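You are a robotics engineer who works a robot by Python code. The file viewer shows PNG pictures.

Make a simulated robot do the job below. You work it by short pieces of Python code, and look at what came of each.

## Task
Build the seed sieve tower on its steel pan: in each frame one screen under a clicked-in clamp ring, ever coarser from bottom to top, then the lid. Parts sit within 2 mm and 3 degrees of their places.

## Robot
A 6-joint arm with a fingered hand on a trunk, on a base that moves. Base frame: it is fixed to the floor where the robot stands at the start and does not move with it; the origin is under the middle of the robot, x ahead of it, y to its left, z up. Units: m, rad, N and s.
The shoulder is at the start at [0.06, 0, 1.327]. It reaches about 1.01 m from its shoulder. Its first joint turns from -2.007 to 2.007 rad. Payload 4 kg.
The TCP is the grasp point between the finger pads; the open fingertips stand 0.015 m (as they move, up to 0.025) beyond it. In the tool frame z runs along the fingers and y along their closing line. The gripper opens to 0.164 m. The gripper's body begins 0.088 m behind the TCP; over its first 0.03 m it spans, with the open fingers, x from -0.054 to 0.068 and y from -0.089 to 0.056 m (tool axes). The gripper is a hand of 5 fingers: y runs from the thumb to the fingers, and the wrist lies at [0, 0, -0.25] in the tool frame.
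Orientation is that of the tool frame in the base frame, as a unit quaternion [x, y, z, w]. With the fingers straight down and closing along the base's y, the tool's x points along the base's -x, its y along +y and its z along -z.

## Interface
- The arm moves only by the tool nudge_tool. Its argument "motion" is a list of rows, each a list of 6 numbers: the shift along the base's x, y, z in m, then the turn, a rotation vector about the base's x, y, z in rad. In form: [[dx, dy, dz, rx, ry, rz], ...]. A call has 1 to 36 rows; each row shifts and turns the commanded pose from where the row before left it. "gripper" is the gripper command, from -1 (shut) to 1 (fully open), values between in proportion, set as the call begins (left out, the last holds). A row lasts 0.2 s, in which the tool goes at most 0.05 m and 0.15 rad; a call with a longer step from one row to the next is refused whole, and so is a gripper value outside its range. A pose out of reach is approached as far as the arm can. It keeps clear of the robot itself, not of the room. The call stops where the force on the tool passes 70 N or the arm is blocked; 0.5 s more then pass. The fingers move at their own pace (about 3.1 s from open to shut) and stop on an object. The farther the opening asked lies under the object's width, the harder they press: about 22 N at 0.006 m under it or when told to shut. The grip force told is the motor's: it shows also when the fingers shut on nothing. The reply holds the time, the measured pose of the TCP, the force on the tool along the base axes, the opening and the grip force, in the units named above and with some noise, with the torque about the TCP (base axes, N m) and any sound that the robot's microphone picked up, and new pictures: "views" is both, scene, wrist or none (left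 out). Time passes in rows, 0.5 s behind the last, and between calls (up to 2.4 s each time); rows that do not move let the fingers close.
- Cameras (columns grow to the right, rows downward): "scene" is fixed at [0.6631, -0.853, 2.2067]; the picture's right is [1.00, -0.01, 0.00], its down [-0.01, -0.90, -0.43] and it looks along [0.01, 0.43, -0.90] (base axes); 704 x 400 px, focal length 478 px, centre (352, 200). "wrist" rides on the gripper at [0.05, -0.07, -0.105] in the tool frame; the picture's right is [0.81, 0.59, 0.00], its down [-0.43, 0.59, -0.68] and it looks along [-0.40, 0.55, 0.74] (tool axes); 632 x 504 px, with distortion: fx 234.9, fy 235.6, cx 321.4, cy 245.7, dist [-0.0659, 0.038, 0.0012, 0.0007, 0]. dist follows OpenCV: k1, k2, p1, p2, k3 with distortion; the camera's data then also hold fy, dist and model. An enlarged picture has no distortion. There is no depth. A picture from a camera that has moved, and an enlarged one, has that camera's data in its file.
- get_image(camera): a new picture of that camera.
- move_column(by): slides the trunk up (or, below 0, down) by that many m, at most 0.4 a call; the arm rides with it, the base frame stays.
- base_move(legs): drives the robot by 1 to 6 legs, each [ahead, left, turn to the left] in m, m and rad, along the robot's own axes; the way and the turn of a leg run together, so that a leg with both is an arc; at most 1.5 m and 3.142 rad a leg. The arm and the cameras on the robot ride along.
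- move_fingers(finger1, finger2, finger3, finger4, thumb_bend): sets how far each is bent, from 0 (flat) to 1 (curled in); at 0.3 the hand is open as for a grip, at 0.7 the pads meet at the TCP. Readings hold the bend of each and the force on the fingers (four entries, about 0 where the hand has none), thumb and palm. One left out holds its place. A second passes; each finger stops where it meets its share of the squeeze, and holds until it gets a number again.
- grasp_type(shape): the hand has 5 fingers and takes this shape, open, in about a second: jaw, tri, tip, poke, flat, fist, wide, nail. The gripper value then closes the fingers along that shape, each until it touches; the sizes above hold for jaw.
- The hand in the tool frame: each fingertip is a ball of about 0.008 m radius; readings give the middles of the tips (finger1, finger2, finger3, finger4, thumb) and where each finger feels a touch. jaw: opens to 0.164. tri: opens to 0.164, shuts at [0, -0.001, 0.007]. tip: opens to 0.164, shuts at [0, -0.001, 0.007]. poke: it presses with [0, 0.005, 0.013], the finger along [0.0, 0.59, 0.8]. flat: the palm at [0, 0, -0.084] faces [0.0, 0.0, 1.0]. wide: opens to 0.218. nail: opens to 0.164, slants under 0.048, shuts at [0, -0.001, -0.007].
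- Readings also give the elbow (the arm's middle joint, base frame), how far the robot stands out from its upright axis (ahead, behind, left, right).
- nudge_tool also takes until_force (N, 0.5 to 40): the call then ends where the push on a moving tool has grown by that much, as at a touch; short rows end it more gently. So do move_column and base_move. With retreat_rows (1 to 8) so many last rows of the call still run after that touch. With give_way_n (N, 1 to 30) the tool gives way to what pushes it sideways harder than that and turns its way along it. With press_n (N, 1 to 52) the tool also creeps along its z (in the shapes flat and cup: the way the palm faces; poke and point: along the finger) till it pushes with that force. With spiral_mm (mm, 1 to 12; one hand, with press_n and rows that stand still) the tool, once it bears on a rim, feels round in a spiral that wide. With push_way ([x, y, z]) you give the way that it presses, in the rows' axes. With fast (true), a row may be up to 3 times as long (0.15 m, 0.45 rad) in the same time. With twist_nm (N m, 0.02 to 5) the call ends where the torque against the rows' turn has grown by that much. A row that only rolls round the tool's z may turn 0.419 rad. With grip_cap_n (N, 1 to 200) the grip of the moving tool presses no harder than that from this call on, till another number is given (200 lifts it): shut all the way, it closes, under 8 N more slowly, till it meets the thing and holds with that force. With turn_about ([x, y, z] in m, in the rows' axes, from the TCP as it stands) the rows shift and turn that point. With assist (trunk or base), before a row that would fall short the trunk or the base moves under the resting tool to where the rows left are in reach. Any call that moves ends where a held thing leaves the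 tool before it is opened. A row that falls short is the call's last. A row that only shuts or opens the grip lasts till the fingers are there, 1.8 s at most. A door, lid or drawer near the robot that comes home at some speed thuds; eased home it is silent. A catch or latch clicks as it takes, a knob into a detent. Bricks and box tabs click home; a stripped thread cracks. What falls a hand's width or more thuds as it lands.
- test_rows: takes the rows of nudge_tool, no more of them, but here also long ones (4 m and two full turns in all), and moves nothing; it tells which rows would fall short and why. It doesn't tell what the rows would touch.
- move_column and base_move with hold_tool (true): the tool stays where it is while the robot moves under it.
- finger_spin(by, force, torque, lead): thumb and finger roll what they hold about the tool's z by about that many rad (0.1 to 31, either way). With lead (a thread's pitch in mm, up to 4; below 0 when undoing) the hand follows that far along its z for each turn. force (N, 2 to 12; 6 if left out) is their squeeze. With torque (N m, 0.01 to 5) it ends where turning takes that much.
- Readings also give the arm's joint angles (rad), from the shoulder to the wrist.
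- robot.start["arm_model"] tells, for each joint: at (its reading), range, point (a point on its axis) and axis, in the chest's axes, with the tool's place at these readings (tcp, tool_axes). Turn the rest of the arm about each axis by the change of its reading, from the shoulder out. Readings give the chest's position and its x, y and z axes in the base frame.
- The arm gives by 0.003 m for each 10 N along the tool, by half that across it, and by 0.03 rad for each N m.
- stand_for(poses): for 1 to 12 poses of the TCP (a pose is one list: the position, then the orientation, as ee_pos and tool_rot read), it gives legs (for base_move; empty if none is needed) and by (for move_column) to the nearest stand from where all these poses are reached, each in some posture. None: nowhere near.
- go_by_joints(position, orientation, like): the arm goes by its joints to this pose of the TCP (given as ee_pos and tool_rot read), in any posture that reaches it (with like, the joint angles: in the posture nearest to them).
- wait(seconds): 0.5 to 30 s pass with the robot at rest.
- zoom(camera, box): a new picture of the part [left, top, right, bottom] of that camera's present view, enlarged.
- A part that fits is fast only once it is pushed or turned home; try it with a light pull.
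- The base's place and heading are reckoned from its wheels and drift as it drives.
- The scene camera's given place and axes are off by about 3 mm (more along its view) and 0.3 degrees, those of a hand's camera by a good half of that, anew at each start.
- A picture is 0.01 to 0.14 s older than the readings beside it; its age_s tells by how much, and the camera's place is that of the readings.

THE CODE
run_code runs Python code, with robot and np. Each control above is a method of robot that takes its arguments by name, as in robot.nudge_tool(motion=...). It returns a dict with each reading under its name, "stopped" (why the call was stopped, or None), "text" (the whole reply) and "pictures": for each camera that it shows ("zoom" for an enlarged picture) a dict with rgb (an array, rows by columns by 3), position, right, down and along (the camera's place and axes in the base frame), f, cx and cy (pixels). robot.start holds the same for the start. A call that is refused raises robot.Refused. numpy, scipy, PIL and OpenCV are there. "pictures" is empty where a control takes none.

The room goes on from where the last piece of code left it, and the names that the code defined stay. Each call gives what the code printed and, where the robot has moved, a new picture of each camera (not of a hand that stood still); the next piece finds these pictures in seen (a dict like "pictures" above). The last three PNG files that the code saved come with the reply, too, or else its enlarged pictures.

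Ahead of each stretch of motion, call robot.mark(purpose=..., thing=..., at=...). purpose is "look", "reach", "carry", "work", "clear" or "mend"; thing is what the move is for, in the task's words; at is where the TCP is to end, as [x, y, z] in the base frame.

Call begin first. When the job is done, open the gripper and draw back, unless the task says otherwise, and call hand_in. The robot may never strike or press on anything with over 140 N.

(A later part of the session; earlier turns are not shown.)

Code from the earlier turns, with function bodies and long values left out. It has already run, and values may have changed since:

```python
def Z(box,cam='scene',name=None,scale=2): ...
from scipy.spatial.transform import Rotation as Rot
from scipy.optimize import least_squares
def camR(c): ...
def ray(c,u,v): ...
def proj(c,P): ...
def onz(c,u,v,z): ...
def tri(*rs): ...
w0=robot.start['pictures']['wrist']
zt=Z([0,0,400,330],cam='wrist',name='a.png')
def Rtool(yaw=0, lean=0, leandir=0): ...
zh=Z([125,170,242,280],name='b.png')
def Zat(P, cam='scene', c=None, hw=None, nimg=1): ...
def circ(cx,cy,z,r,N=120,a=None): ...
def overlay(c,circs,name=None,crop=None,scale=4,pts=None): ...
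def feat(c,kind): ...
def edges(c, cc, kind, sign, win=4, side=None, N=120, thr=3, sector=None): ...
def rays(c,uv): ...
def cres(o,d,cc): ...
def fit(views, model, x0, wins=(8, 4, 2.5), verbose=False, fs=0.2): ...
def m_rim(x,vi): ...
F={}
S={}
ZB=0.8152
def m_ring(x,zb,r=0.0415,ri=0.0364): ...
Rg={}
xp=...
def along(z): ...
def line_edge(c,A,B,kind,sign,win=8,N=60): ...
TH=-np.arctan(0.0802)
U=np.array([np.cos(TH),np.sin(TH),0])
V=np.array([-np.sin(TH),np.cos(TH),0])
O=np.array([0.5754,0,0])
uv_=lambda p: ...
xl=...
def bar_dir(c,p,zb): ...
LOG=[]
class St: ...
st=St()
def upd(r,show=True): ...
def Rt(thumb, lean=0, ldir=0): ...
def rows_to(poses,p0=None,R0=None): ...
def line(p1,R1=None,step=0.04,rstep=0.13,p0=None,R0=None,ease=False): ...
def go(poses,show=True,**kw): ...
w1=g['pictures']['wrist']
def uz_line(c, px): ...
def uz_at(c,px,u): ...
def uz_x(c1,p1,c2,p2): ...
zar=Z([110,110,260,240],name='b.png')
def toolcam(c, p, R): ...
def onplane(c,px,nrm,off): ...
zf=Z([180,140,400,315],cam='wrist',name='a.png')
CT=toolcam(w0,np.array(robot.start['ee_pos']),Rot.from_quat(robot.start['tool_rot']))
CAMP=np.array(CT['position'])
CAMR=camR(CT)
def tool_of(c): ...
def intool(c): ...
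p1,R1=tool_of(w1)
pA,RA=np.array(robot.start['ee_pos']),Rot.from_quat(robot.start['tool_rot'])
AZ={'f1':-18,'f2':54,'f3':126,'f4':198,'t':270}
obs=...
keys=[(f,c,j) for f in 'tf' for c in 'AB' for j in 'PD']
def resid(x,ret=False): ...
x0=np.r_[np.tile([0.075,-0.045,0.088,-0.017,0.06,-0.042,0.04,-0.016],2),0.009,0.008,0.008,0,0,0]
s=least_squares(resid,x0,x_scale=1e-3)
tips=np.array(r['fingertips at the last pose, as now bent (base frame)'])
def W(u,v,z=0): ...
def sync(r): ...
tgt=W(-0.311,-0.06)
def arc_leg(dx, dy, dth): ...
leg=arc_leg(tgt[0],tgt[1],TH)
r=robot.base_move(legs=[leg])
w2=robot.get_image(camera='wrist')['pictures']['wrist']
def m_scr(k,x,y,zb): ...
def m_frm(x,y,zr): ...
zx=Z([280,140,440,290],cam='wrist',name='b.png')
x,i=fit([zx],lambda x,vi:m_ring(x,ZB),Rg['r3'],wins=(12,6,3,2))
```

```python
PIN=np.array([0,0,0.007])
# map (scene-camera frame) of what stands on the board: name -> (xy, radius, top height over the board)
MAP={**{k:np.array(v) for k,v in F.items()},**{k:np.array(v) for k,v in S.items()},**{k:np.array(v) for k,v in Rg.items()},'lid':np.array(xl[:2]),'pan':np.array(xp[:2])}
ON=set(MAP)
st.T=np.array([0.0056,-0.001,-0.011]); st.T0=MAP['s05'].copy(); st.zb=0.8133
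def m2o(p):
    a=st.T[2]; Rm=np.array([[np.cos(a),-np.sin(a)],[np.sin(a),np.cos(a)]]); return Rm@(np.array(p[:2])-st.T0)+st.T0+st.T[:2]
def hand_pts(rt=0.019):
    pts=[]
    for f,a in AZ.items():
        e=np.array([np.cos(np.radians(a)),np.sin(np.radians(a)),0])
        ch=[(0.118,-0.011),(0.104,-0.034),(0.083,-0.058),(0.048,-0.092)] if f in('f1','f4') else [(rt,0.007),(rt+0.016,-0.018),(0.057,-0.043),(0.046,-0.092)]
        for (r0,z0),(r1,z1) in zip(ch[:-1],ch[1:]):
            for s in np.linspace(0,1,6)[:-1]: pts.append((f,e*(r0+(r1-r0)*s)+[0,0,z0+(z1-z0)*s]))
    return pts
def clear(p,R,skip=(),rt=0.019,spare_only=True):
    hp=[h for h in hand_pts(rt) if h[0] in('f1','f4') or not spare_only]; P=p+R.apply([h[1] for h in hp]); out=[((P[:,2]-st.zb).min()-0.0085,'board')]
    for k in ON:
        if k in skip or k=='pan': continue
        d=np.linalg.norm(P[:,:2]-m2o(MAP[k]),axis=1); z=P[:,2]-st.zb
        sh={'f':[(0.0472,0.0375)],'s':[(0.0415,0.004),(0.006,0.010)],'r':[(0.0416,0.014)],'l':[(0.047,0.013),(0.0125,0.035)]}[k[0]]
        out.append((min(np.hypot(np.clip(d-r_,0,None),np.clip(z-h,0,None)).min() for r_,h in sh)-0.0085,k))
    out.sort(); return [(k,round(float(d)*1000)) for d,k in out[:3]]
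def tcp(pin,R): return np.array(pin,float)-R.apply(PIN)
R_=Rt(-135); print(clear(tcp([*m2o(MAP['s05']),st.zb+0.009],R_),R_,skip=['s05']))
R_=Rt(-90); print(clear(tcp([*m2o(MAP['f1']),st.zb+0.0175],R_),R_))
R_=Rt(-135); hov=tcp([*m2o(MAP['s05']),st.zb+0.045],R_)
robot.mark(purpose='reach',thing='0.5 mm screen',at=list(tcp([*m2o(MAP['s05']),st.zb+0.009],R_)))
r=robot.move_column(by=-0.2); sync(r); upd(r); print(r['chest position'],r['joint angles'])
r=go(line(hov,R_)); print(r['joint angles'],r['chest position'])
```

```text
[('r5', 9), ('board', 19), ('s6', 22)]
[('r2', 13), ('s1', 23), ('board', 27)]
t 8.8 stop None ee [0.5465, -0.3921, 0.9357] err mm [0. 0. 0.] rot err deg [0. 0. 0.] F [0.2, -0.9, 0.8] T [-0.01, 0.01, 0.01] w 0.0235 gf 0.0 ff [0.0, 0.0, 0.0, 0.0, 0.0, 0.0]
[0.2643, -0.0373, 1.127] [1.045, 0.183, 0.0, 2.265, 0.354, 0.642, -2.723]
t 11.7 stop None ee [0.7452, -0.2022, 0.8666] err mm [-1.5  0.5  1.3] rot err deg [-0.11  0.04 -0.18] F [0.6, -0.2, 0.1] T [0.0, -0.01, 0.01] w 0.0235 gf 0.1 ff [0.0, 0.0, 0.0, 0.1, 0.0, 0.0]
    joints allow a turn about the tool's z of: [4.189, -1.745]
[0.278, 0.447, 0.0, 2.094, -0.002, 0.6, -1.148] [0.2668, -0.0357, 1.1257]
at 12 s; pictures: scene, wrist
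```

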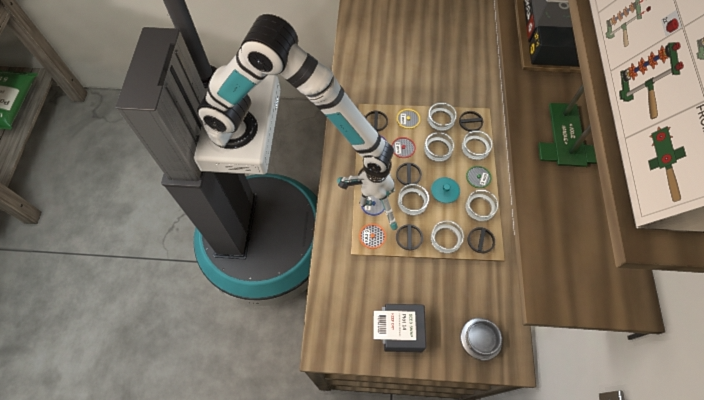

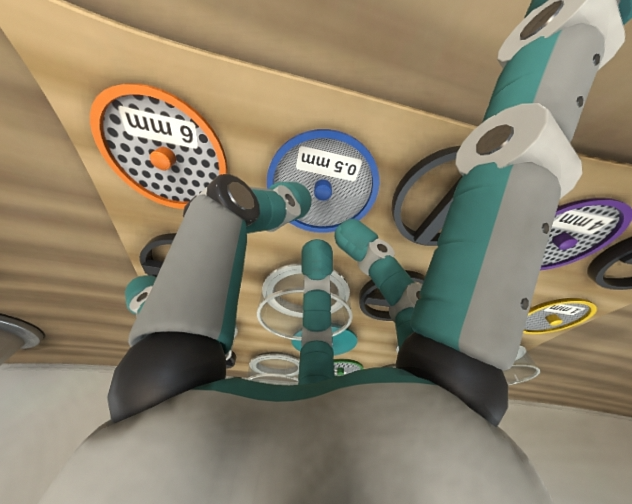

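```python
def wpic(): 
    w=robot.get_image(camera='wrist')['pictures']['wrist']; return w
def wzoom(w,P,rad=0.055,nimg=1):
    q=proj(w,np.r_[circ(P[0],P[1],P[2],rad,N=24)]); x0,y0=q.min(0); x1,y1=q.max(0)
    box=[int(max(0,x0)),int(max(0,y0)),int(min(632,x1+1)),int(min(504,y1+1))]
    return robot.zoom(camera='wrist',box=box)['pictures']['zoom']
w3=wpic(); print(tool_of(w3)[0],st.p)
k='s05'; z3=wzoom(w3,[*m2o(MAP[k]),st.zb]); print(z3['f'],tool_of(z3)[0])
x,i=fit([z3],lambda x,vi:m_scr(k,x[0],x[1],st.zb),m2o(MAP[k]),wins=(16,8,4,3)); print(x,i)
x,i=fit([z3],lambda x,vi:m_scr(k,x[0],x[1],x[2]),[*x,st.zb],wins=(4,3)); print(x,i,m2o(MAP[k]))
xs=x
overlay(z3,[a[0] for a in m_scr(k,*x)]+[(x[0],x[1],x[2]+0.0096,0.006),(x[0],x[1],x[2]+0.0007,0.006)],'a.png',scale=2)
x,i=fit([w3],lambda x,vi:m_scr(k,x[0],x[1],x[2]),x,wins=(3,2)); print('full',x,i)
z4=wzoom(w3,[*m2o(MAP['s6']),st.zb])
x,i=fit([z4],lambda x,vi:m_scr('s6',x[0],x[1],x[2]),[*m2o(MAP['s6']),st.zb],wins=(16,8,4,3)); print(x,i,m2o(MAP['s6']))
```

```text
[ 0.7422 -0.2022  0.8665] [ 0.7467 -0.2027  0.8653]
851.5 [ 0.7422 -0.2022  0.8665]
[ 0.7446 -0.2018] {'n': 74, 'inl': 51, 'med': 0.21}
[ 0.7452 -0.2013  0.8115] {'n': 87, 'inl': 87, 'med': 0.03} [ 0.7467 -0.2027]
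full [ 0.7452 -0.2013  0.8115] {'n': 91, 'inl': 87, 'med': 0.027}
[ 0.7371 -0.3124  0.8119] {'n': 94, 'inl': 94, 'med': 0.022} [ 0.739  -0.3141]
at 12 s; pictures: a.png
```

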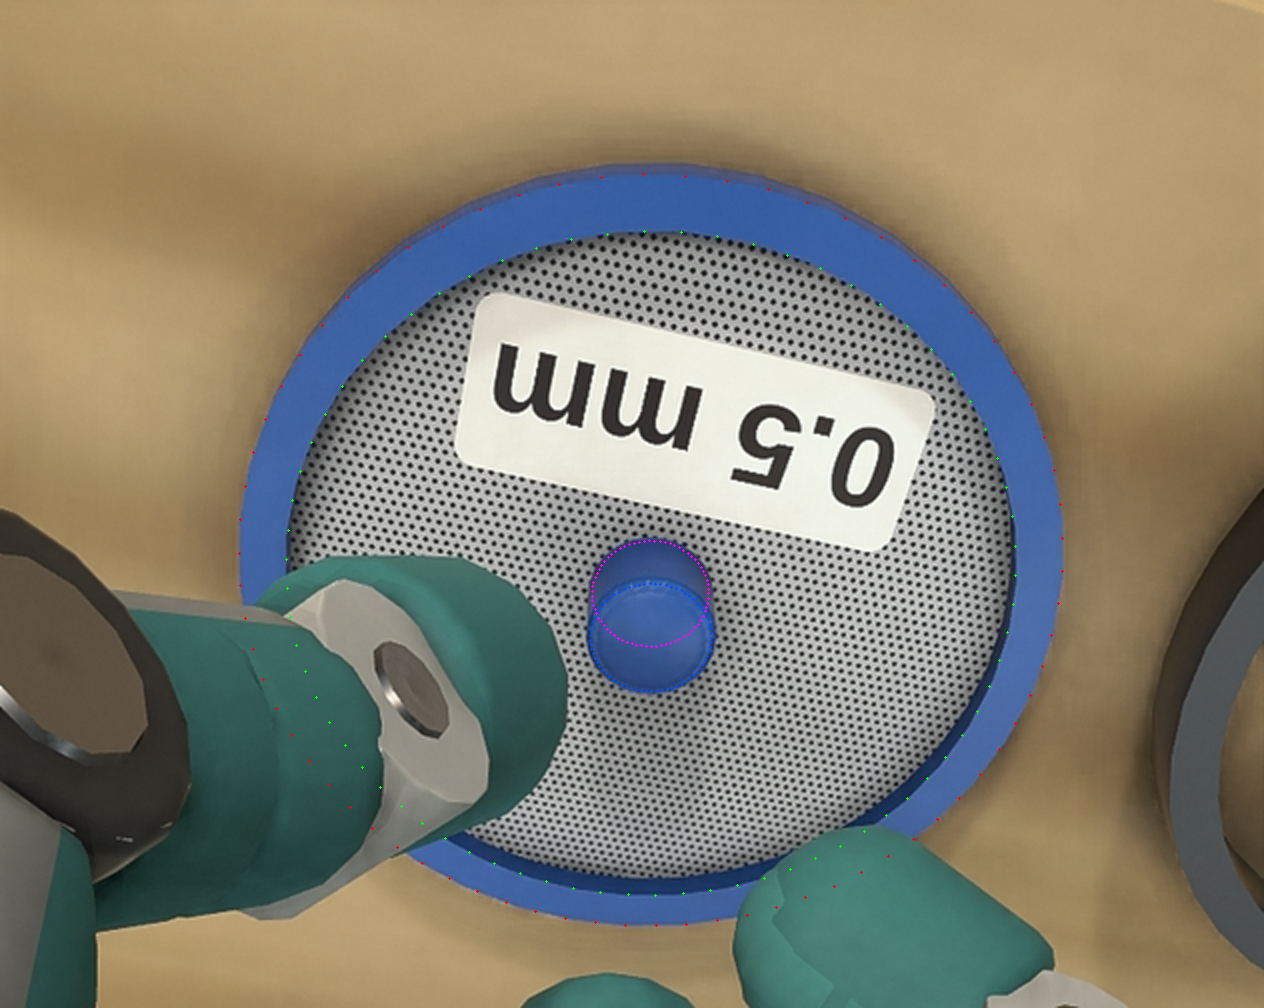

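```python
r=upd(robot.wait(seconds=0.5)); print(r['chest position'],r['joint angles'],r['fingertips'])
w=wpic(); print(tool_of(w)[0],tool_of(w)[1].as_quat(),r['tool_rot'])
c=toolcam(w,np.array(r['ee_pos']),Rot.from_quat(r['tool_rot'])); print(c['position'],c['right'],c['along'])
for L,ww in [(LOG[2],w2)]:
    c=toolcam(ww,np.array(L['ee_pos']),Rot.from_quat(L['tool_rot'])); print(c['position'],c['right'],c['along'])
print(CAMP,CAMR)
print(robot.test_rows(motion=[[0,0,0,0,0,0]])['text'])
```

```text
t 12.2 stop None ee [0.7455, -0.2019, 0.8665] err mm [-1.2  0.8  1.2] rot err deg [-0.11  0.04 -0.03] F [-0.1, 0.1, 0.3] T [0.07, -0.01, -0.02] w 0.0235 gf 0.1 ff [0.1, 0.0, 0.0, 0.0, 0.0, 0.0]
    mean force: [-0.13, 0.15, 0.31]
[0.2669, -0.0356, 1.1257] [0.276, 0.447, 0.0, 2.094, -0.003, 0.6, -1.147] [[0.1122, -0.0354, -0.0112], [0.0112, 0.0158, 0.006], [-0.0126, 0.0168, 0.0055], [-0.1127, -0.036, -0.0112], [0.0005, -0.0195, 0.0076]]
[ 0.7426 -0.2019  0.8664] [ 0.3834  0.9236 -0.0015 -0.0006] [0.383, 0.924, -0.001, 0.0]
[ 0.0503 -0.0699 -0.1045] [ 0.8083  0.5888 -0.001 ] [-0.3975  0.5469  0.7368]
[ 0.0498 -0.0703 -0.1043] [0.8094 0.5872 0.0005] [-0.3981  0.5479  0.7357]
[ 0.0483 -0.068  -0.1045] [[ 0.8089  0.588  -0.0013]
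 [-0.4333  0.5946 -0.6773]
 [-0.3975  0.5484  0.7357]]
every row is in reach
fingertips at the last pose, as now bent (base frame): [[0.64, -0.147, 0.877], [0.749, -0.183, 0.86], [0.765, -0.199, 0.86], [0.8, -0.307, 0.877], [0.731, -0.216, 0.859]]
at 12 s; pictures: scene, wrist
```

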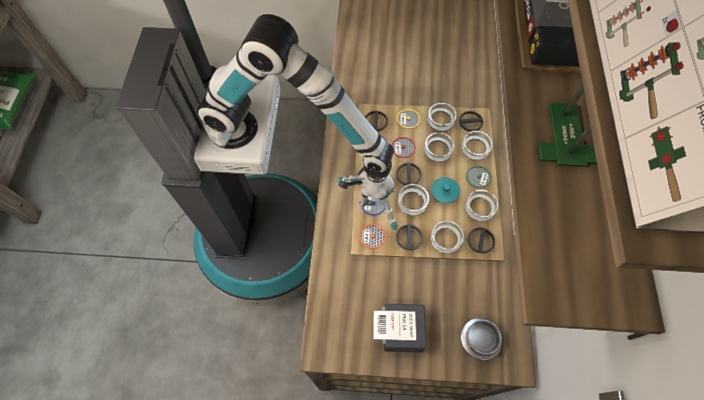

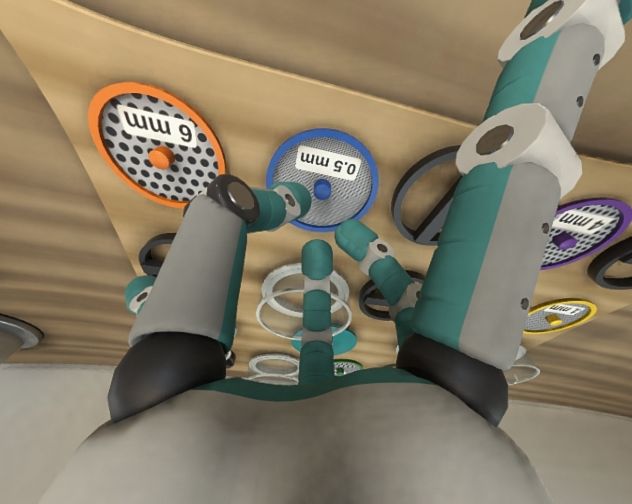

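```python
CAMP=np.array([0.05,-0.07,-0.1045])
def pin_now(w):
    p,R=tool_of(w); return p+R.apply(PIN)
def vline(p0,dzs,R=None):
    R=R or st.R; out=[]; p=np.array(p0,float)
    for d in dzs: p=p+[0,0,d]; out.append((p.copy(),R))
    return out
st.zb=0.8117
pn=pin_now(w); d=np.r_[xs[:2],st.zb+0.009]-pn; print(d)
p1_=st.p+d+[0,0,0.004]
poses=line(p1_,step=0.006)+vline(p1_,[-0.001]*8)
r=go(poses,until_force=2); print(r['text'])
w=wpic(); print(pin_now(w))
zz=Z([260,170,400,282],cam='wrist',name='a.png')
```

```text
[-0.0001  0.0004 -0.0387]
t 15.5 stop stopped in row 13: the force on the tool changed by as much as was asked; the commanded pose now lies on the row's line, as far along as the tool got ee [0.7454, -0.2011, 0.8265] err mm [-1.3  1.2  3.9] rot err deg [-0.11  0.04 -0.03] F [-1.4, 0.4, -0.2] T [-0.01, 0.05, 0.02] w 0.0235 gf 0.0 ff [0.0, 0.1, 0.1, 0.0, 0.1, 0.0]
    joints allow a turn about the tool's z of: [4.189, -1.745] | stopped in row 13: the force on the tool changed by as much as was asked; the commanded pose now lies on the row's line, as far along as the tool got
t: 15.5
ee_pos: [0.7454, -0.2011, 0.8265]
tool_rot: [0.383, 0.924, -0.001, 0.0]
force: [-1.4, 0.4, -0.2]
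ft_torque: [-0.01, 0.05, 0.02]
grip_width: 0.0235
grip_force: 0.0
shape: tri
bend: [0.0, 0.65, 0.64, 0.0, 0.64]
finger forces: [0.0, 0.1, 0.1, 0.0, 0.1, 0.0]
fingertips: [[0.1122, -0.0354, -0.0112], [0.0112, 0.0158, 0.006], [-0.0126, 0.0168, 0.0055], [-0.1127, -0.036, -0.0112], [0.0006, -0.0179, 0.0058]]
joint angles: [0.276, 0.541, 0.0, 2.084, -0.003, 0.517, -1.145]
elbow: [0.5234, -0.1183, 1.4064]
joints allow a turn about the tool's z of: [4.189, -1.745]
trunk travel left (down, up): [-0.655, 0.335]
robot x, y, heading: [0.2648, -0.0366, -0.091]
stands out: [0.569, 0.335, 0.308, 0.308]
chest position: [0.267, -0.0357, 1.1257]
chest axes: [[0.9961, -0.0884, -0.0014], [0.0884, 0.9961, -0.0004], [0.0014, 0.0002, 1.0]]
stopped in row 13: the force on the tool changed by as much as was asked; the commanded pose now lies on the row's line, as far along as the tool got
[ 0.7453 -0.201   0.8198]
at 15 s; pictures: scene, wrist, a.png
```

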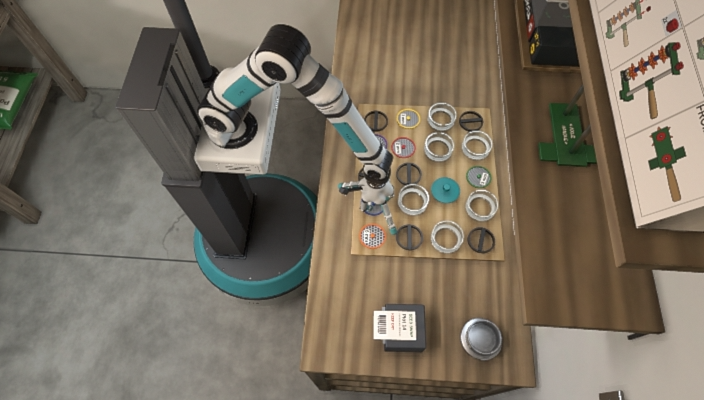

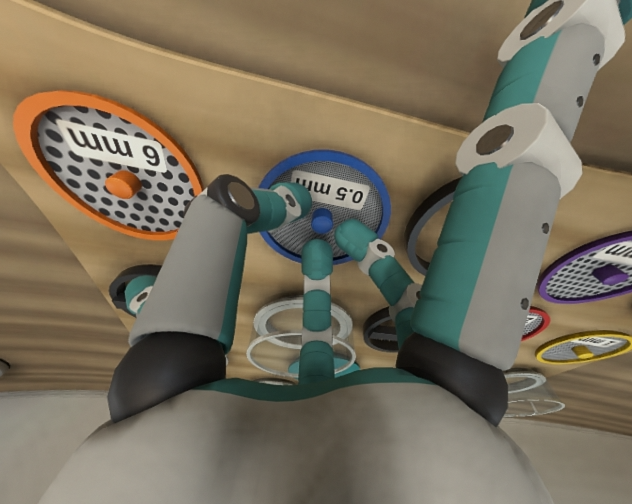

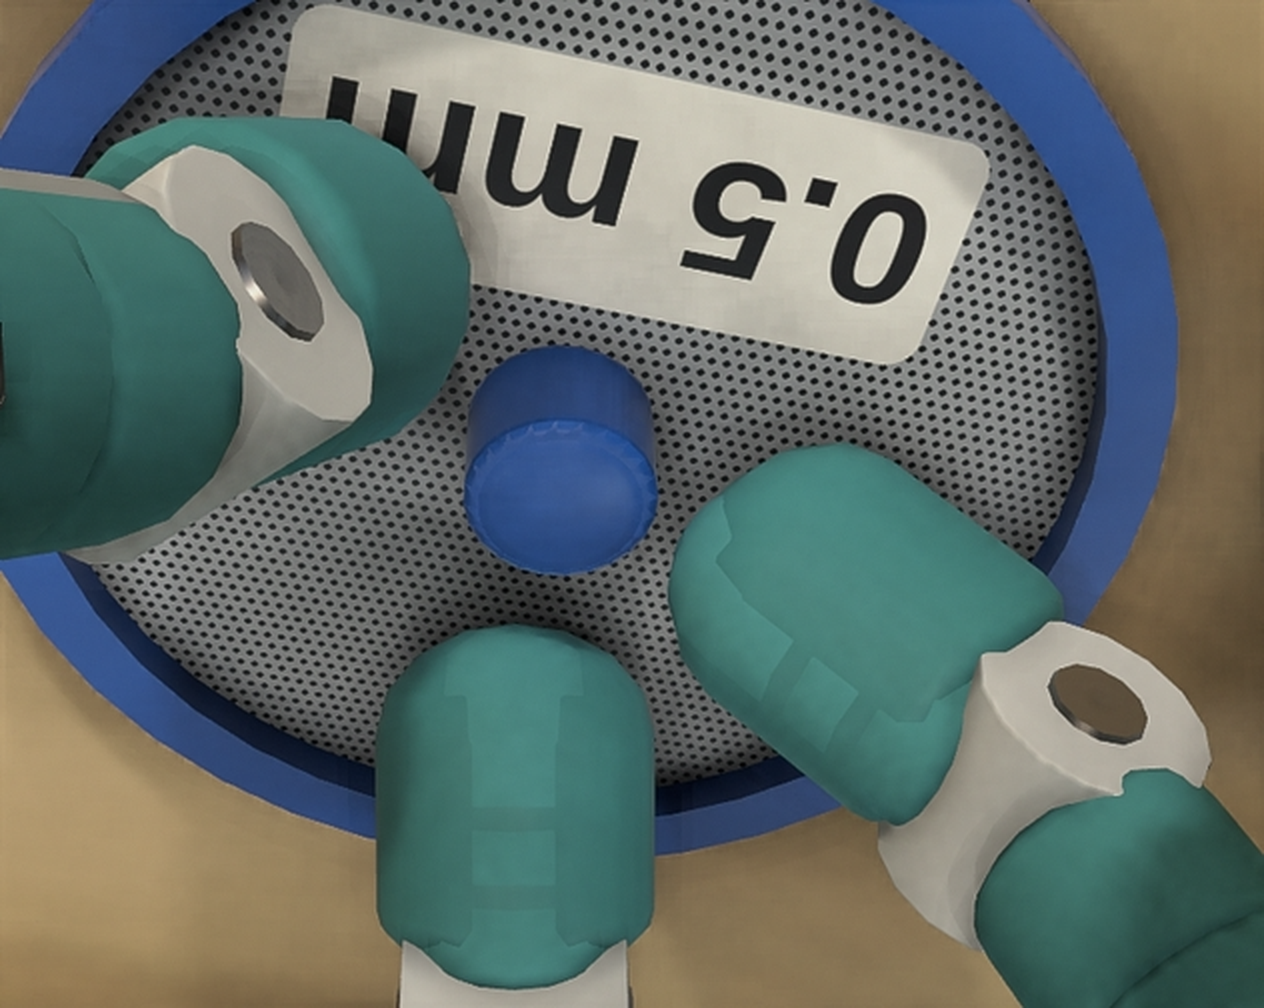

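```python
ERR=np.array([-0.0013,0.0012,0.0012])
st.p=np.array(r['ee_pos'])-ERR
robot.mark(purpose='reach',thing='0.5 mm screen',at=list(st.p))
r=go([(st.p,st.R)]*2,gripper=-1,grip_cap_n=8); print(r['text'])
w=wpic(); print(pin_now(w))
zz=Z([250,140,410,268],cam='wrist',name='a.png')
x,i=fit([zz],lambda x,vi:m_scr('s05',x[0],x[1],x[2]),xs,wins=(16,8,4,3)); print(x,i)
p,R=tool_of(zz); print(R.inv().apply(x-p))
```

```text
t 16.8 stop None ee [0.7453, -0.2011, 0.8267] err mm [-1.4  1.2  1.4] rot err deg [-0.11  0.04 -0.03] F [0.5, -0.8, 1.5] T [0.02, -0.02, 0.02] w 0.0093 gf 5.6 ff [0.0, 4.3, 1.1, 0.0, 4.8, 0.0]
    mean force: [0.0, 0.14, 1.01] | touch: [-, [0.0053, 0.0065, 0.0074], [0.0001, 0.0054, 0.007], -, [0.0024, -0.0066, 0.0065]] | joints allow a turn about the tool's z of: [4.189, -1.745]
t: 16.8
ee_pos: [0.7453, -0.2011, 0.8267]
tool_rot: [0.383, 0.924, -0.001, 0.0]
force: [0.5, -0.8, 1.5]
mean force: [0.0, 0.14, 1.01]
ft_torque: [0.02, -0.02, 0.02]
grip_width: 0.0093
grip_force: 5.6
shape: tri
bend: [0.0, 0.67, 0.7, 0.0, 0.68]
finger forces: [0.0, 4.3, 1.1, 0.0, 4.8, 0.0]
fingertips: [[0.1122, -0.0365, -0.0099], [0.0079, 0.0122, 0.0068], [-0.0063, 0.0083, 0.0063], [-0.1114, -0.0359, -0.0093], [0.0001, -0.0106, 0.0064]]
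touch: [-, [0.0053, 0.0065, 0.0074], [0.0001, 0.0054, 0.007], -, [0.0024, -0.0066, 0.0065]]
joint angles: [0.276, 0.539, 0.0, 2.084, -0.003, 0.517, -1.147]
elbow: [0.5234, -0.1183, 1.4064]
joints allow a turn about the tool's z of: [4.189, -1.745]
trunk travel left (down, up): [-0.655, 0.335]
robot x, y, heading: [0.2648, -0.0366, -0.091]
stands out: [0.568, 0.335, 0.308, 0.308]
chest position: [0.2669, -0.0357, 1.1257]
chest axes: [[0.9961, -0.0884, -0.0013], [0.0884, 0.9961, -0.0003], [0.0013, 0.0002, 1.0]]
[ 0.7453 -0.2011  0.82  ]
[ 0.7428 -0.2012  0.8115] {'n': 77, 'inl': 75, 'med': 0.057}
[ 0.0017 -0.0018  0.0155]
at 17 s; pictures: scene, wrist, a.png
```

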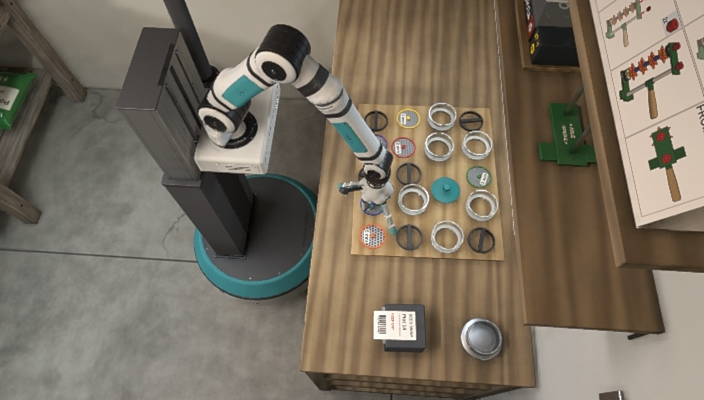

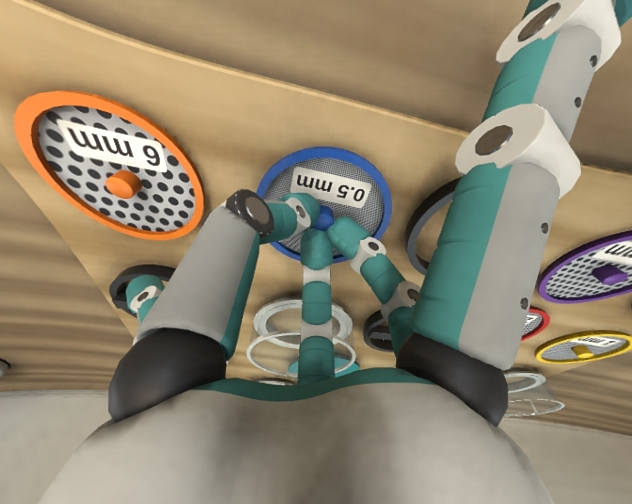

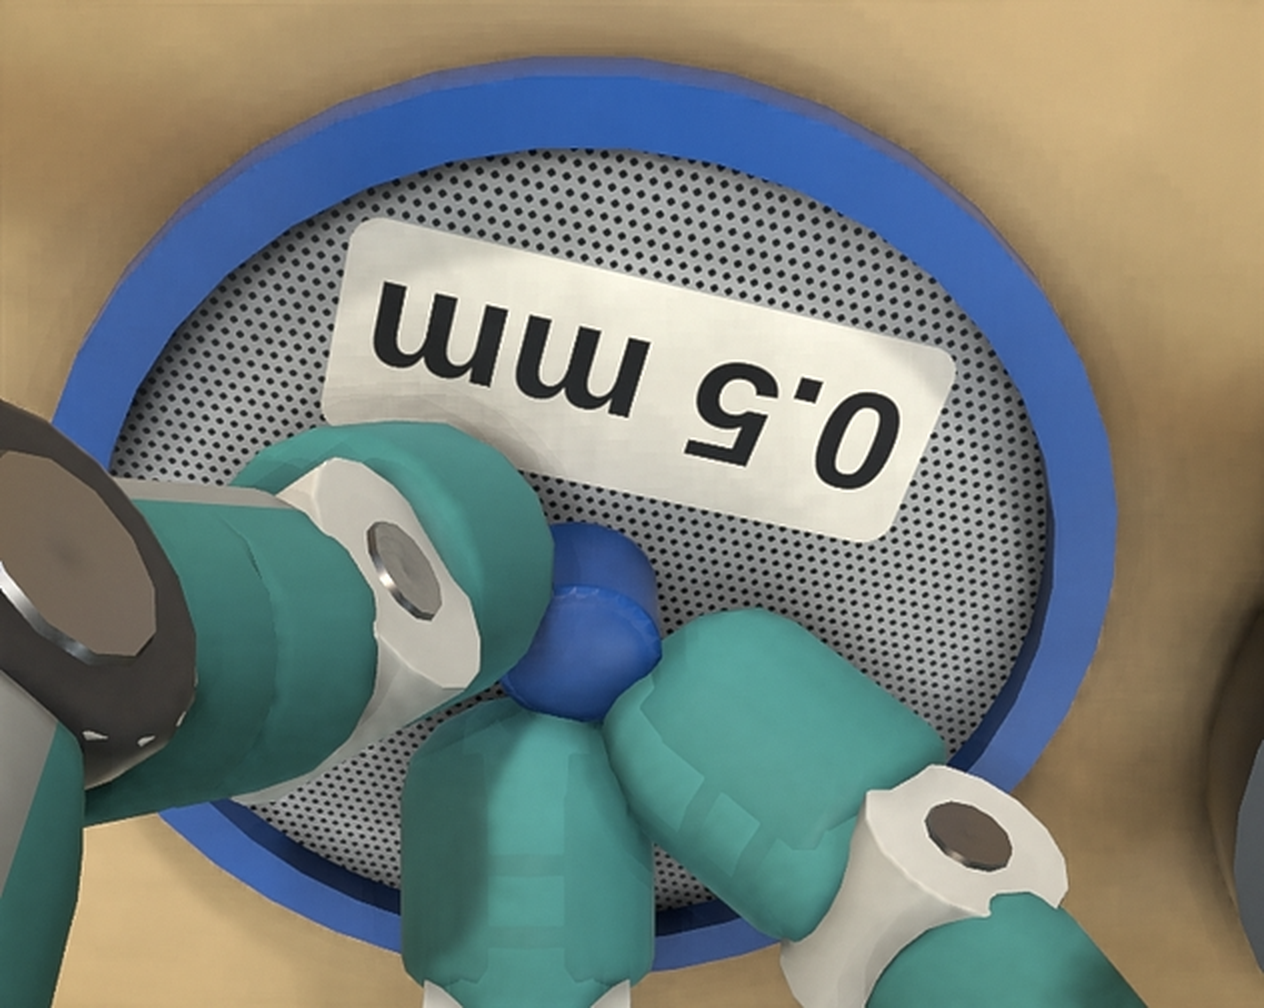

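```python
robot.mark(purpose='carry',thing='0.5 mm screen',at=[*m2o(MAP['f1']),0.836])
r=go(vline(st.p,[0.004,0.006,0.008,0.012,0.015])); print(r['fingertips'],r.get('touch'))
def frame_from(x):
    # x: centre(3), tilt about base x,y -> returns R, origin
    return Rot.from_rotvec([x[3],x[4],0]),np.array(x[:3])
def camin(c,R,o):
    d={k:v for k,v in c.items()}; Ri=R.inv(); d['position']=Ri.apply(np.array(c['position'])-o)
    for k in('right','down','along'): d[k]=Ri.apply(c[k])
    return d
def fit6(c,parts,x0,wins=(12,6,4,3),fs=0.15,prior=0.0):
    # parts: list of (circle in the part's frame,kind,sign,side); x = origin(3)+tilt(2)
    x=np.array(x0,float)
    for m in parts: feat(c,m[1])
    for win in wins:
        cc=camin(c,*frame_from(x)); E=[]
        for m in parts:
            uv=edges(cc,m[0],m[1],m[2],win,m[3],N=180,sector=m[4] if len(m)>4 else None)
            if len(uv): E.append((m[0],rays(c,uv)))
        def res(y):
            R,o=frame_from(y); Ri=R.inv(); oo=Ri.apply(np.array(c['position'])-o)
            return np.concatenate([cres(oo,Ri.apply(d),ci) for ci,d in E]+[prior*(y[3:]-np.array(x0[3:]))])
        x=least_squares(res,x,loss='cauchy',f_scale=fs*win/3,x_scale=[1e-3]*3+[0.02]*2).x
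    r=res(x); return x,dict(n=len(r),inl=int((abs(r)<0.25).sum()),med=round(float(np.median(abs(r))),3))
def p_scr(k): return [((0,0,0.004,0.0413),k,1,'far'),((0,0,0.004,0.0367),k,-1,'near'),((0,0,0.0,0.0413),k,1,'near'),((0,0,0.0007,0.0367),k,-1,'far')]
def show6(c,parts,x,name,scale=2): return overlay(camin(c,*frame_from(x)),[m[0] for m in parts],name,scale=scale)
w=wpic(); zz=Z([250,140,410,268],cam='wrist'); p,R=tool_of(zz)
x,i=fit6(zz,p_scr('s05'),[*(p+R.apply([0.0017,-0.0018,0.0155])),0,0]); print(R.inv().apply(x[:3]-p),np.degrees(x[3:]),i)
show6(zz,p_scr('s05'),x,'a.png');
```

```text
t 18.0 stop stopped in row 4: the held thing left the tool; the commanded pose is now the measured one ee [0.7452, -0.2019, 0.839] err mm [ -1.5   0.4 -31.3] rot err deg [-0.11  0.04 -0.03] F [0.2, -0.7, 0.1] T [-0.02, -0.02, 0.02] w 0.0001 gf 1.2 ff [0.0, 0.1, 0.0, 0.1, 0.1, 0.1]
    joints allow a turn about the tool's z of: [4.014, -1.745] | stopped in row 4: the held thing left the tool; the commanded pose is now the measured one
[[0.1122, -0.0363, -0.0101], [0.0071, 0.0082, 0.0078], [-0.0061, 0.007, 0.0076], [-0.1117, -0.0371, -0.0098], [0.0005, -0.0055, 0.0068]] None
[ 0.0024 -0.004   0.0153] [-6.895  -1.5483] {'n': 100, 'inl': 83, 'med': 0.106}
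at 18 s; pictures: scene, wrist, a.png
```

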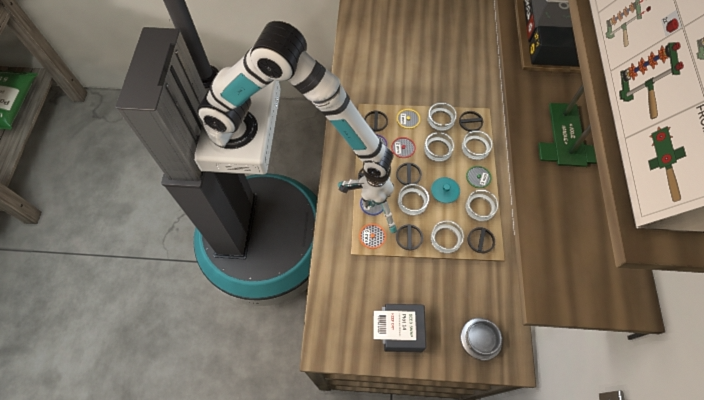

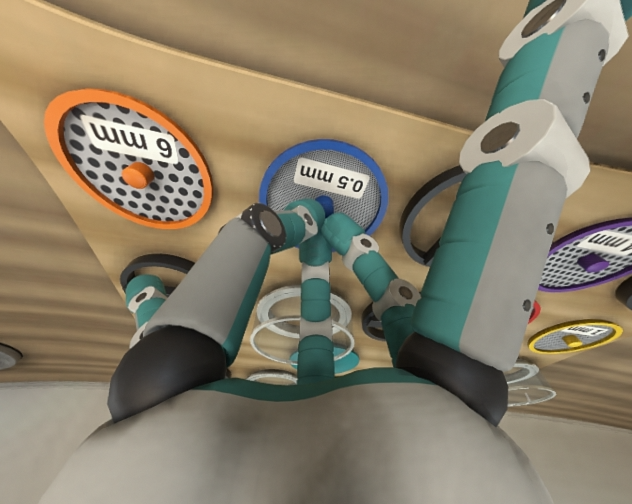

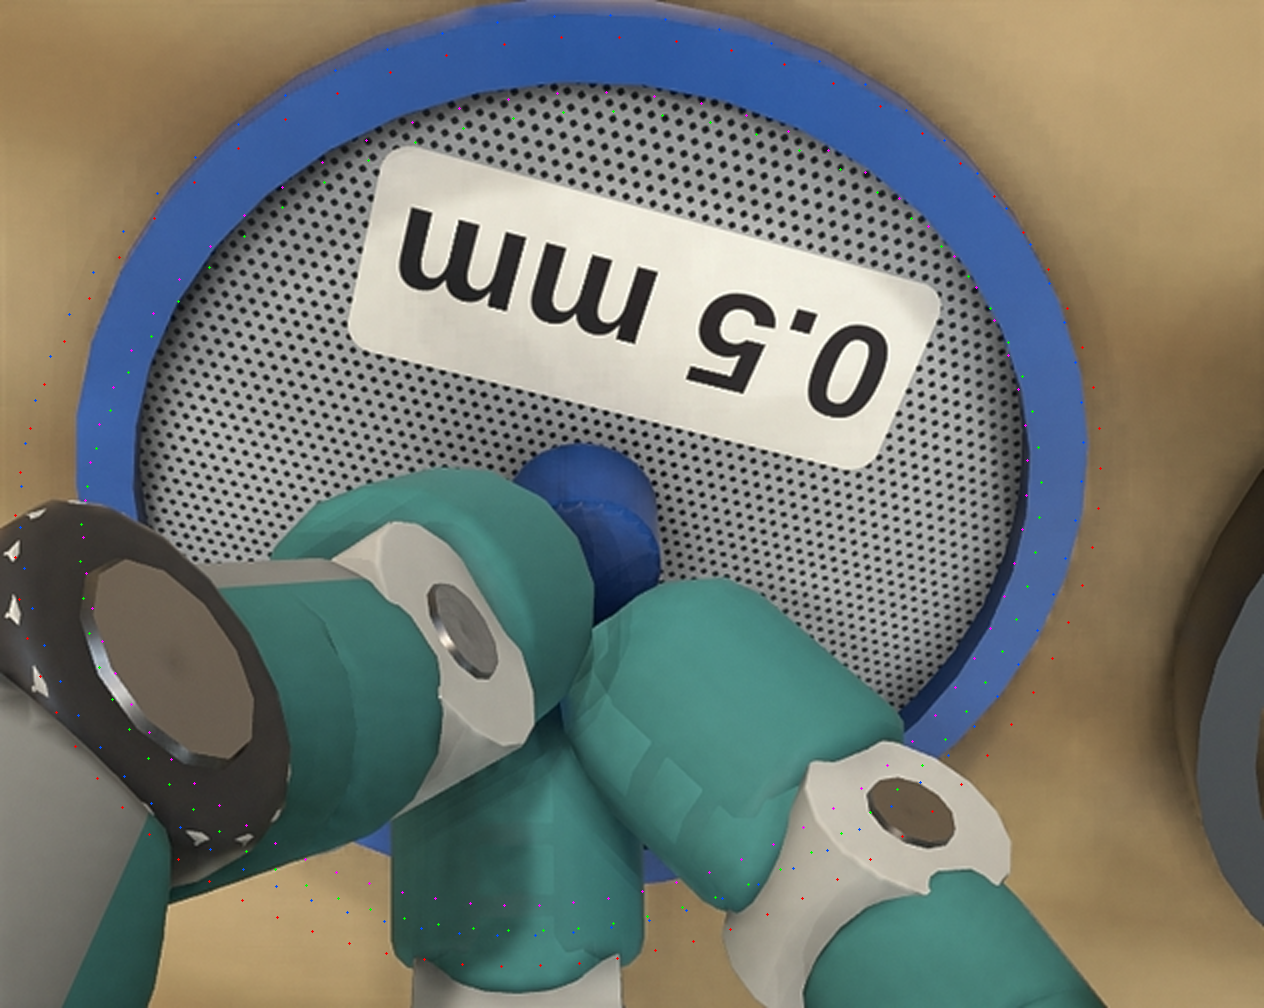

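```python
sync(r); st.R=Rt(-135)
x,i=fit([zz],lambda x,vi:m_scr('s05',x[0],x[1],x[2]),[0.7428,-0.2012,0.8115],wins=(16,8,4,3)); print(x,i); xs=x
robot.mark(purpose='mend',thing='0.5 mm screen',at=[float(x[0]),float(x[1]),0.88])
r=go(line(st.p+[0,0,0.042],step=0.021))
r=upd(robot.grasp_type(shape='nail')); print(r['fingertips'],r['bend'])
r=go([(st.p,st.R)],gripper=-0.72,grip_cap_n=200); print(r['fingertips'],r['bend'])
```

```text
[ 0.7444 -0.2014  0.8133] {'n': 68, 'inl': 68, 'med': 0.037}
t 19.1 stop None ee [0.7455, -0.2018, 0.8818] err mm [0.3 0.1 0.8] rot err deg [-0.11  0.04 -0.03] F [-0.2, 0.6, 0.1] T [0.0, 0.01, 0.01] w 0.0001 gf 8.2 ff [0.1, 0.1, 0.1, 0.0, 0.1, 0.0]
    joints allow a turn about the tool's z of: [4.014, -1.745]
t 20.0 stop None ee [0.7454, -0.2018, 0.8817] err mm [0.2 0.1 0.7] rot err deg [-0.11  0.04 -0.03] F [-1.1, 0.3, -1.0] T [-0.02, 0.02, 0.0] w 0.1568 gf 0.2 ff [0.1, 0.0, 0.1, 0.0, 0.0, 0.1]
[[0.1101, -0.0359, -0.008], [0.049, 0.0668, 0.0087], [-0.051, 0.0689, 0.0079], [-0.1093, -0.0353, -0.0084], [-0.0001, -0.0858, 0.0097]] [0.03, 0.33, 0.31, 0.06, 0.32]
t 23.4 stop None ee [0.7454, -0.2018, 0.8817] err mm [0.2 0.1 0.7] rot err deg [-0.11  0.04 -0.03] F [0.2, 0.9, 0.0] T [0.01, 0.0, -0.01] w 0.0233 gf 0.1 ff [0.0, 0.1, 0.0, 0.1, 0.0, 0.0]
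    mean force: [0.16, 0.02, -0.02] | joints allow a turn about the tool's z of: [4.014, -1.745]
[[0.1096, -0.0352, -0.008], [0.0107, 0.0138, -0.008], [-0.0109, 0.0151, -0.0076], [-0.1102, -0.0365, -0.0083], [-0.0006, -0.0188, -0.008]] [0.04, 0.71, 0.71, 0.02, 0.58]
at 23 s; pictures: scene, wrist
```

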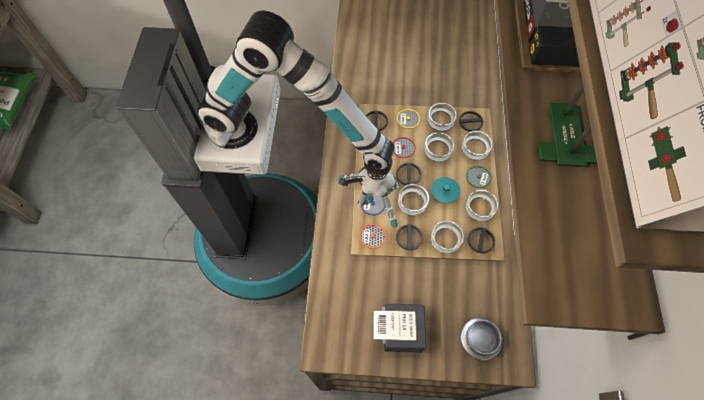

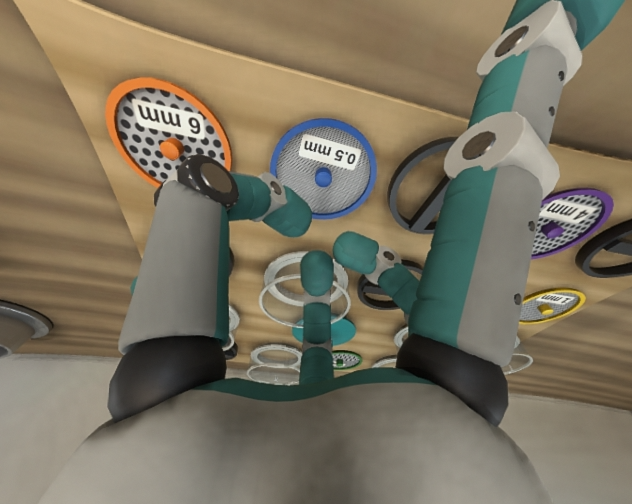

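```python
w=wpic(); print(pin_now(w))
zn=Z([170,140,430,347],cam='wrist',name='a.png')
zn2=Z([325,150,442,235],name='b.png')
k='s05'; z3=wzoom(w,[*xs])
x,i=fit([z3],lambda x,vi:m_scr(k,x[0],x[1],x[2]),xs,wins=(12,8,4,3)); print(x,i); xs=x
```

```text
[ 0.7459 -0.2012  0.8742]
[ 0.7434 -0.2008  0.8115] {'n': 88, 'inl': 88, 'med': 0.035}
at 23 s; pictures: a.png, b.png
```

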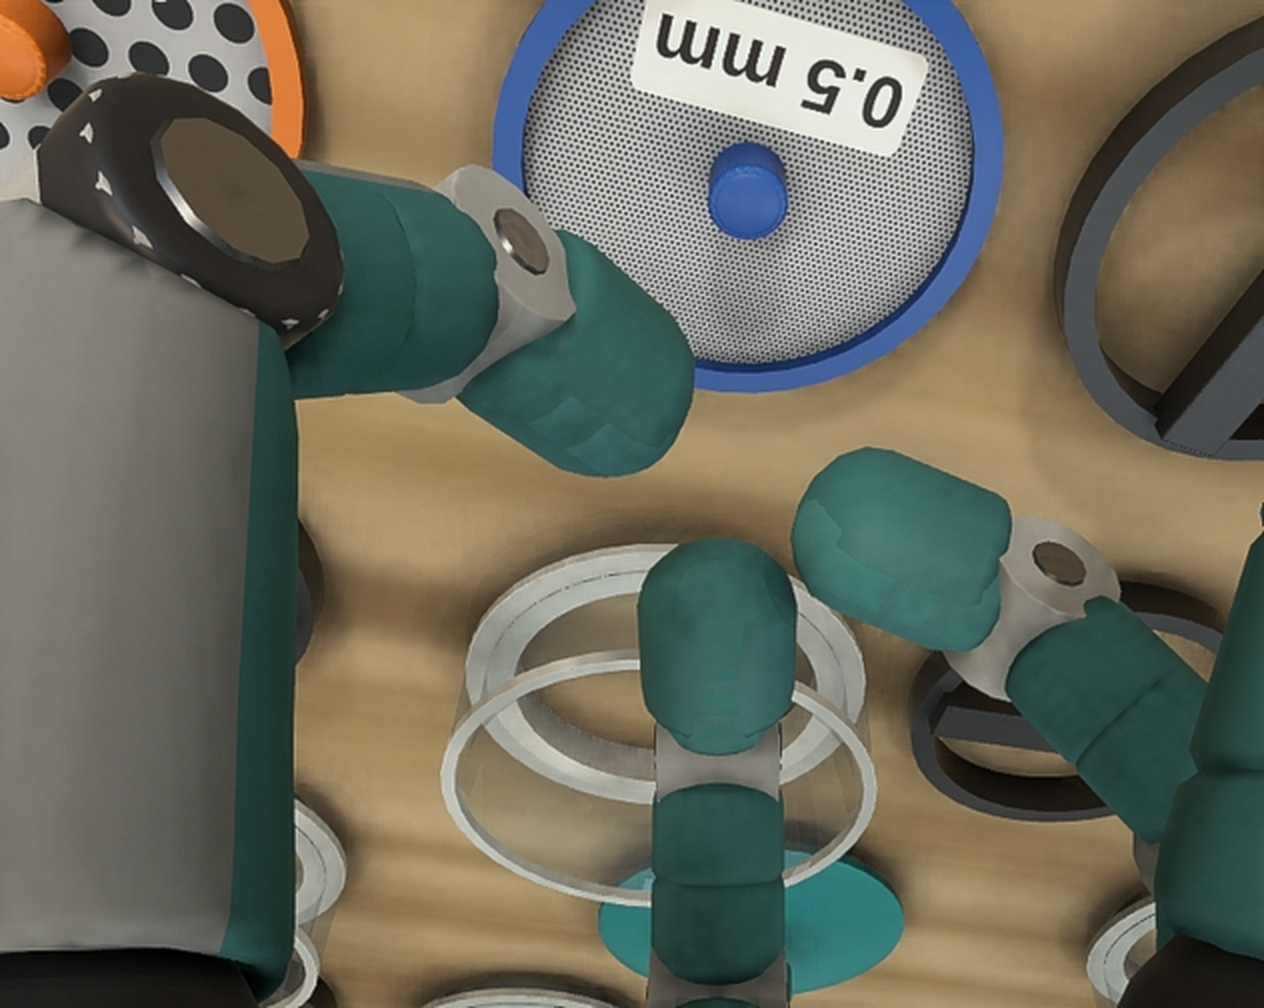

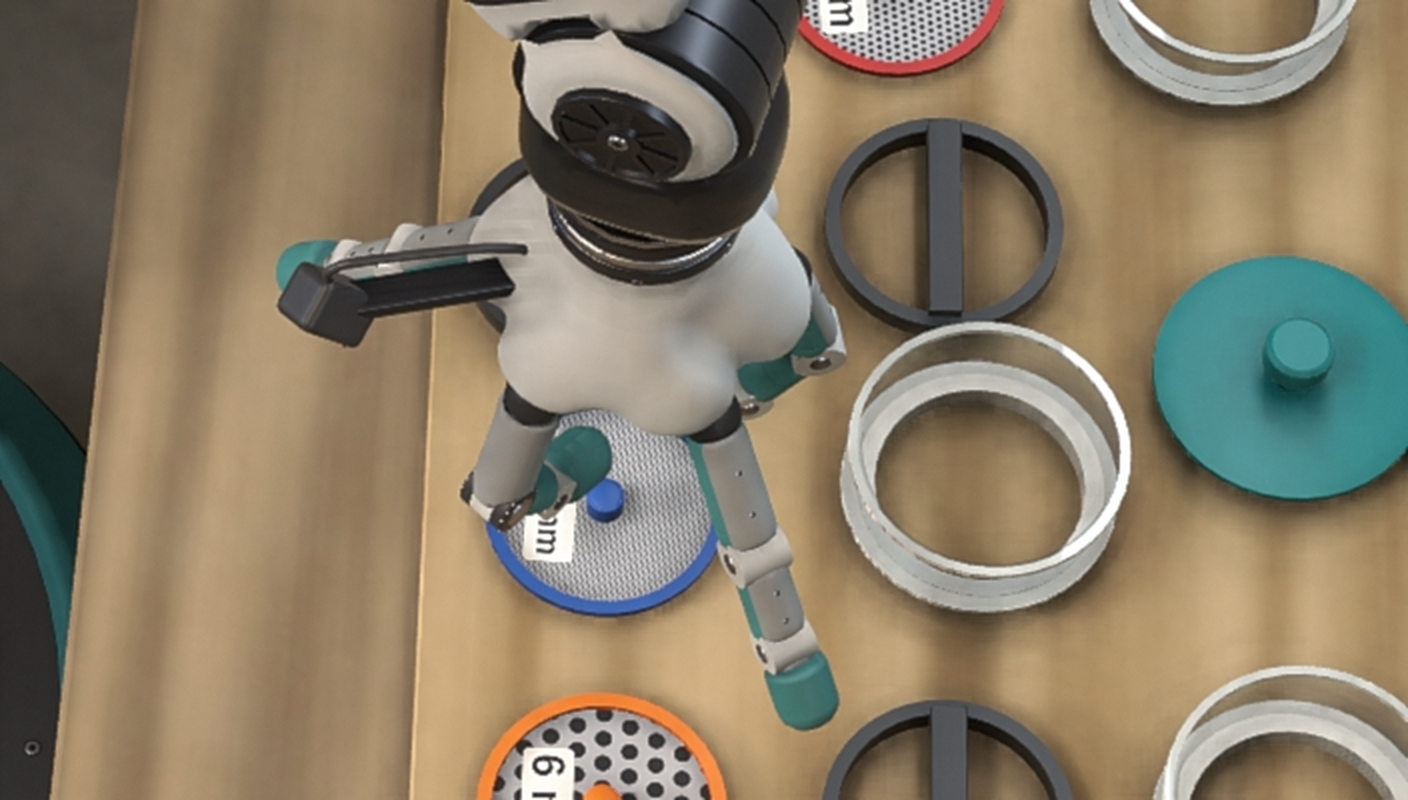

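```python
CAMB=np.array([0.0018,0.0015,0.0])
def jt(c,f,px,s,wd):
    cc=intool(c); cc['position']=CAMP+CAMB
    a=np.radians(AZ[f]); e=np.array([np.cos(a),np.sin(a),0]); t=np.array([-e[1],e[0],0]); t=t*np.sign(cc['position']@t)
    P=onplane(cc,(px[0]/s,px[1]/s),t,wd); return np.round([P@e,P[2]],4)
for wd in (0.007,0.009):
    print(wd,'nail thumb PIP',jt(zn,'t',(238,190),2,wd+0.001),'DIP',jt(zn,'t',(522,240),2,wd),'f2 DIP',jt(zn,'f2',(1060,563),2,wd))
    print('  tri thumb PIP',jt(zf,'t',(305,285),2,wd+0.001),'DIP',jt(zf,'t',(604,318),2,wd),'f2 DIP',jt(zf,'f2',(1166,625),2,wd),'f2 PIP',jt(w1,'f2',(843,592),2,wd))
    print('  open thumb PIP',jt(zt,'t',(505,468),2,wd+0.001),'DIP',jt(zt,'t',(538,259),2,wd),'f1 PIP',jt(w0,'f1',(461,152),1,wd),'f1 DIP',jt(w0,'f1',(451,86),1,wd))
    print('  spare nail PIP',jt(w,'f1',(481,146),1,wd),'DIP',jt(w,'f1',(511,41),1,wd),' spare tri PIP',jt(w1,'f1',(522,131),1,wd),'DIP',jt(w1,'f1',(557,12),1,wd))
```

```text
0.007 nail thumb PIP [ 0.061 -0.04 ] DIP [ 0.0399 -0.014 ] f2 DIP [ 0.0386 -0.0135]
  tri thumb PIP [ 0.0559 -0.039 ] DIP [ 0.0351 -0.0124] f2 DIP [ 0.0365 -0.0084] f2 PIP [ 0.051  -0.0376]
  open thumb PIP [ 0.0739 -0.0475] DIP [ 0.0864 -0.0155] f1 PIP [ 0.0736 -0.0449] f1 DIP [ 0.0858 -0.013 ]
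  spare nail PIP [ 0.0771 -0.0485] DIP [ 0.099  -0.0218]  spare tri PIP [ 0.0831 -0.0537] DIP [ 0.104  -0.0284]
0.009 nail thumb PIP [ 0.0613 -0.0429] DIP [ 0.0411 -0.018 ] f2 DIP [ 0.0369 -0.0159]
  tri thumb PIP [ 0.0565 -0.042 ] DIP [ 0.0366 -0.0165] f2 DIP [ 0.0349 -0.011 ] f2 PIP [ 0.049  -0.0394]
  open thumb PIP [ 0.0736 -0.0501] DIP [ 0.0856 -0.0194] f1 PIP [ 0.0734 -0.0477] f1 DIP [ 0.0851 -0.0173]
  spare nail PIP [ 0.0768 -0.0512] DIP [ 0.0977 -0.0257]  spare tri PIP [ 0.0825 -0.0562] DIP [ 0.1024 -0.0321]
at 23 s; pictures: none, as the robot has not moved
```

```python
cc=intool(zn); cc['position']=CAMP.copy()
e3=np.array([np.cos(np.radians(126)),np.sin(np.radians(126)),0]); t3=np.array([0.809,0.588,0])
for px,rr in [((717,620),0.0185),((717,770),0.039),((718,930),0.052)]:
    P=onplane(cc,(px[0]/2,px[1]/2),e3,rr); print(P,P@t3)
def hand_pts(rt=0.019,shape=None):
    shape=shape or st.shape; pts=[]
    for f,a in AZ.items():
        e=np.array([np.cos(np.radians(a)),np.sin(np.radians(a)),0])
        if shape=='nail': ch=[(0.116,-0.008),(0.099,-0.023),(0.077,-0.05),(0.048,-0.088)] if f in('f1','f4') else [(rt,-0.008),(rt+0.021,-0.015),(0.059,-0.041),(0.046,-0.088)]
        else: ch=[(0.118,-0.011),(0.103,-0.03),(0.083,-0.055),(0.048,-0.088)] if f in('f1','f4') else [(rt,0.007),(rt+0.014,-0.012),(0.053,-0.039),(0.046,-0.088)]
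        for (r0,z0),(r1,z1) in zip(ch[:-1],ch[1:]):
            for s in np.linspace(0,1,6)[:-1]: pts.append((f,e*(r0+(r1-r0)*s)+[0,0,z0+(z1-z0)*s]))
    return pts
st.shape='nail'
st.T[:2]=np.array([0.7452,-0.2013])+Rt(-135).apply(CAMB)[:2]-st.T0
for th in (-141,-138,-135,-132,-129):
    R_=Rt(th); print(th,clear(np.array([*(xs[:2]+R_.apply(CAMB)[:2]),st.zb+0.001]),R_,skip=['s05']))
```

```text
[-0.0136  0.013  -0.0102] -0.003346689195625816
[-0.0258  0.0295 -0.0185] -0.003512243563498021
[-0.0333  0.0401 -0.0343] -0.0033483624437196944
-141 [('s6', 0), ('board', 1), ('r5', 17)]
-138 [('board', 1), ('s6', 5), ('r5', 12)]
-135 [('board', 1), ('r5', 7), ('s6', 10)]
-132 [('board', 1), ('r5', 3), ('s6', 15)]
-129 [('r5', 0), ('board', 1), ('s6', 20)]
at 23 s; pictures: none, as the robot has not moved
```

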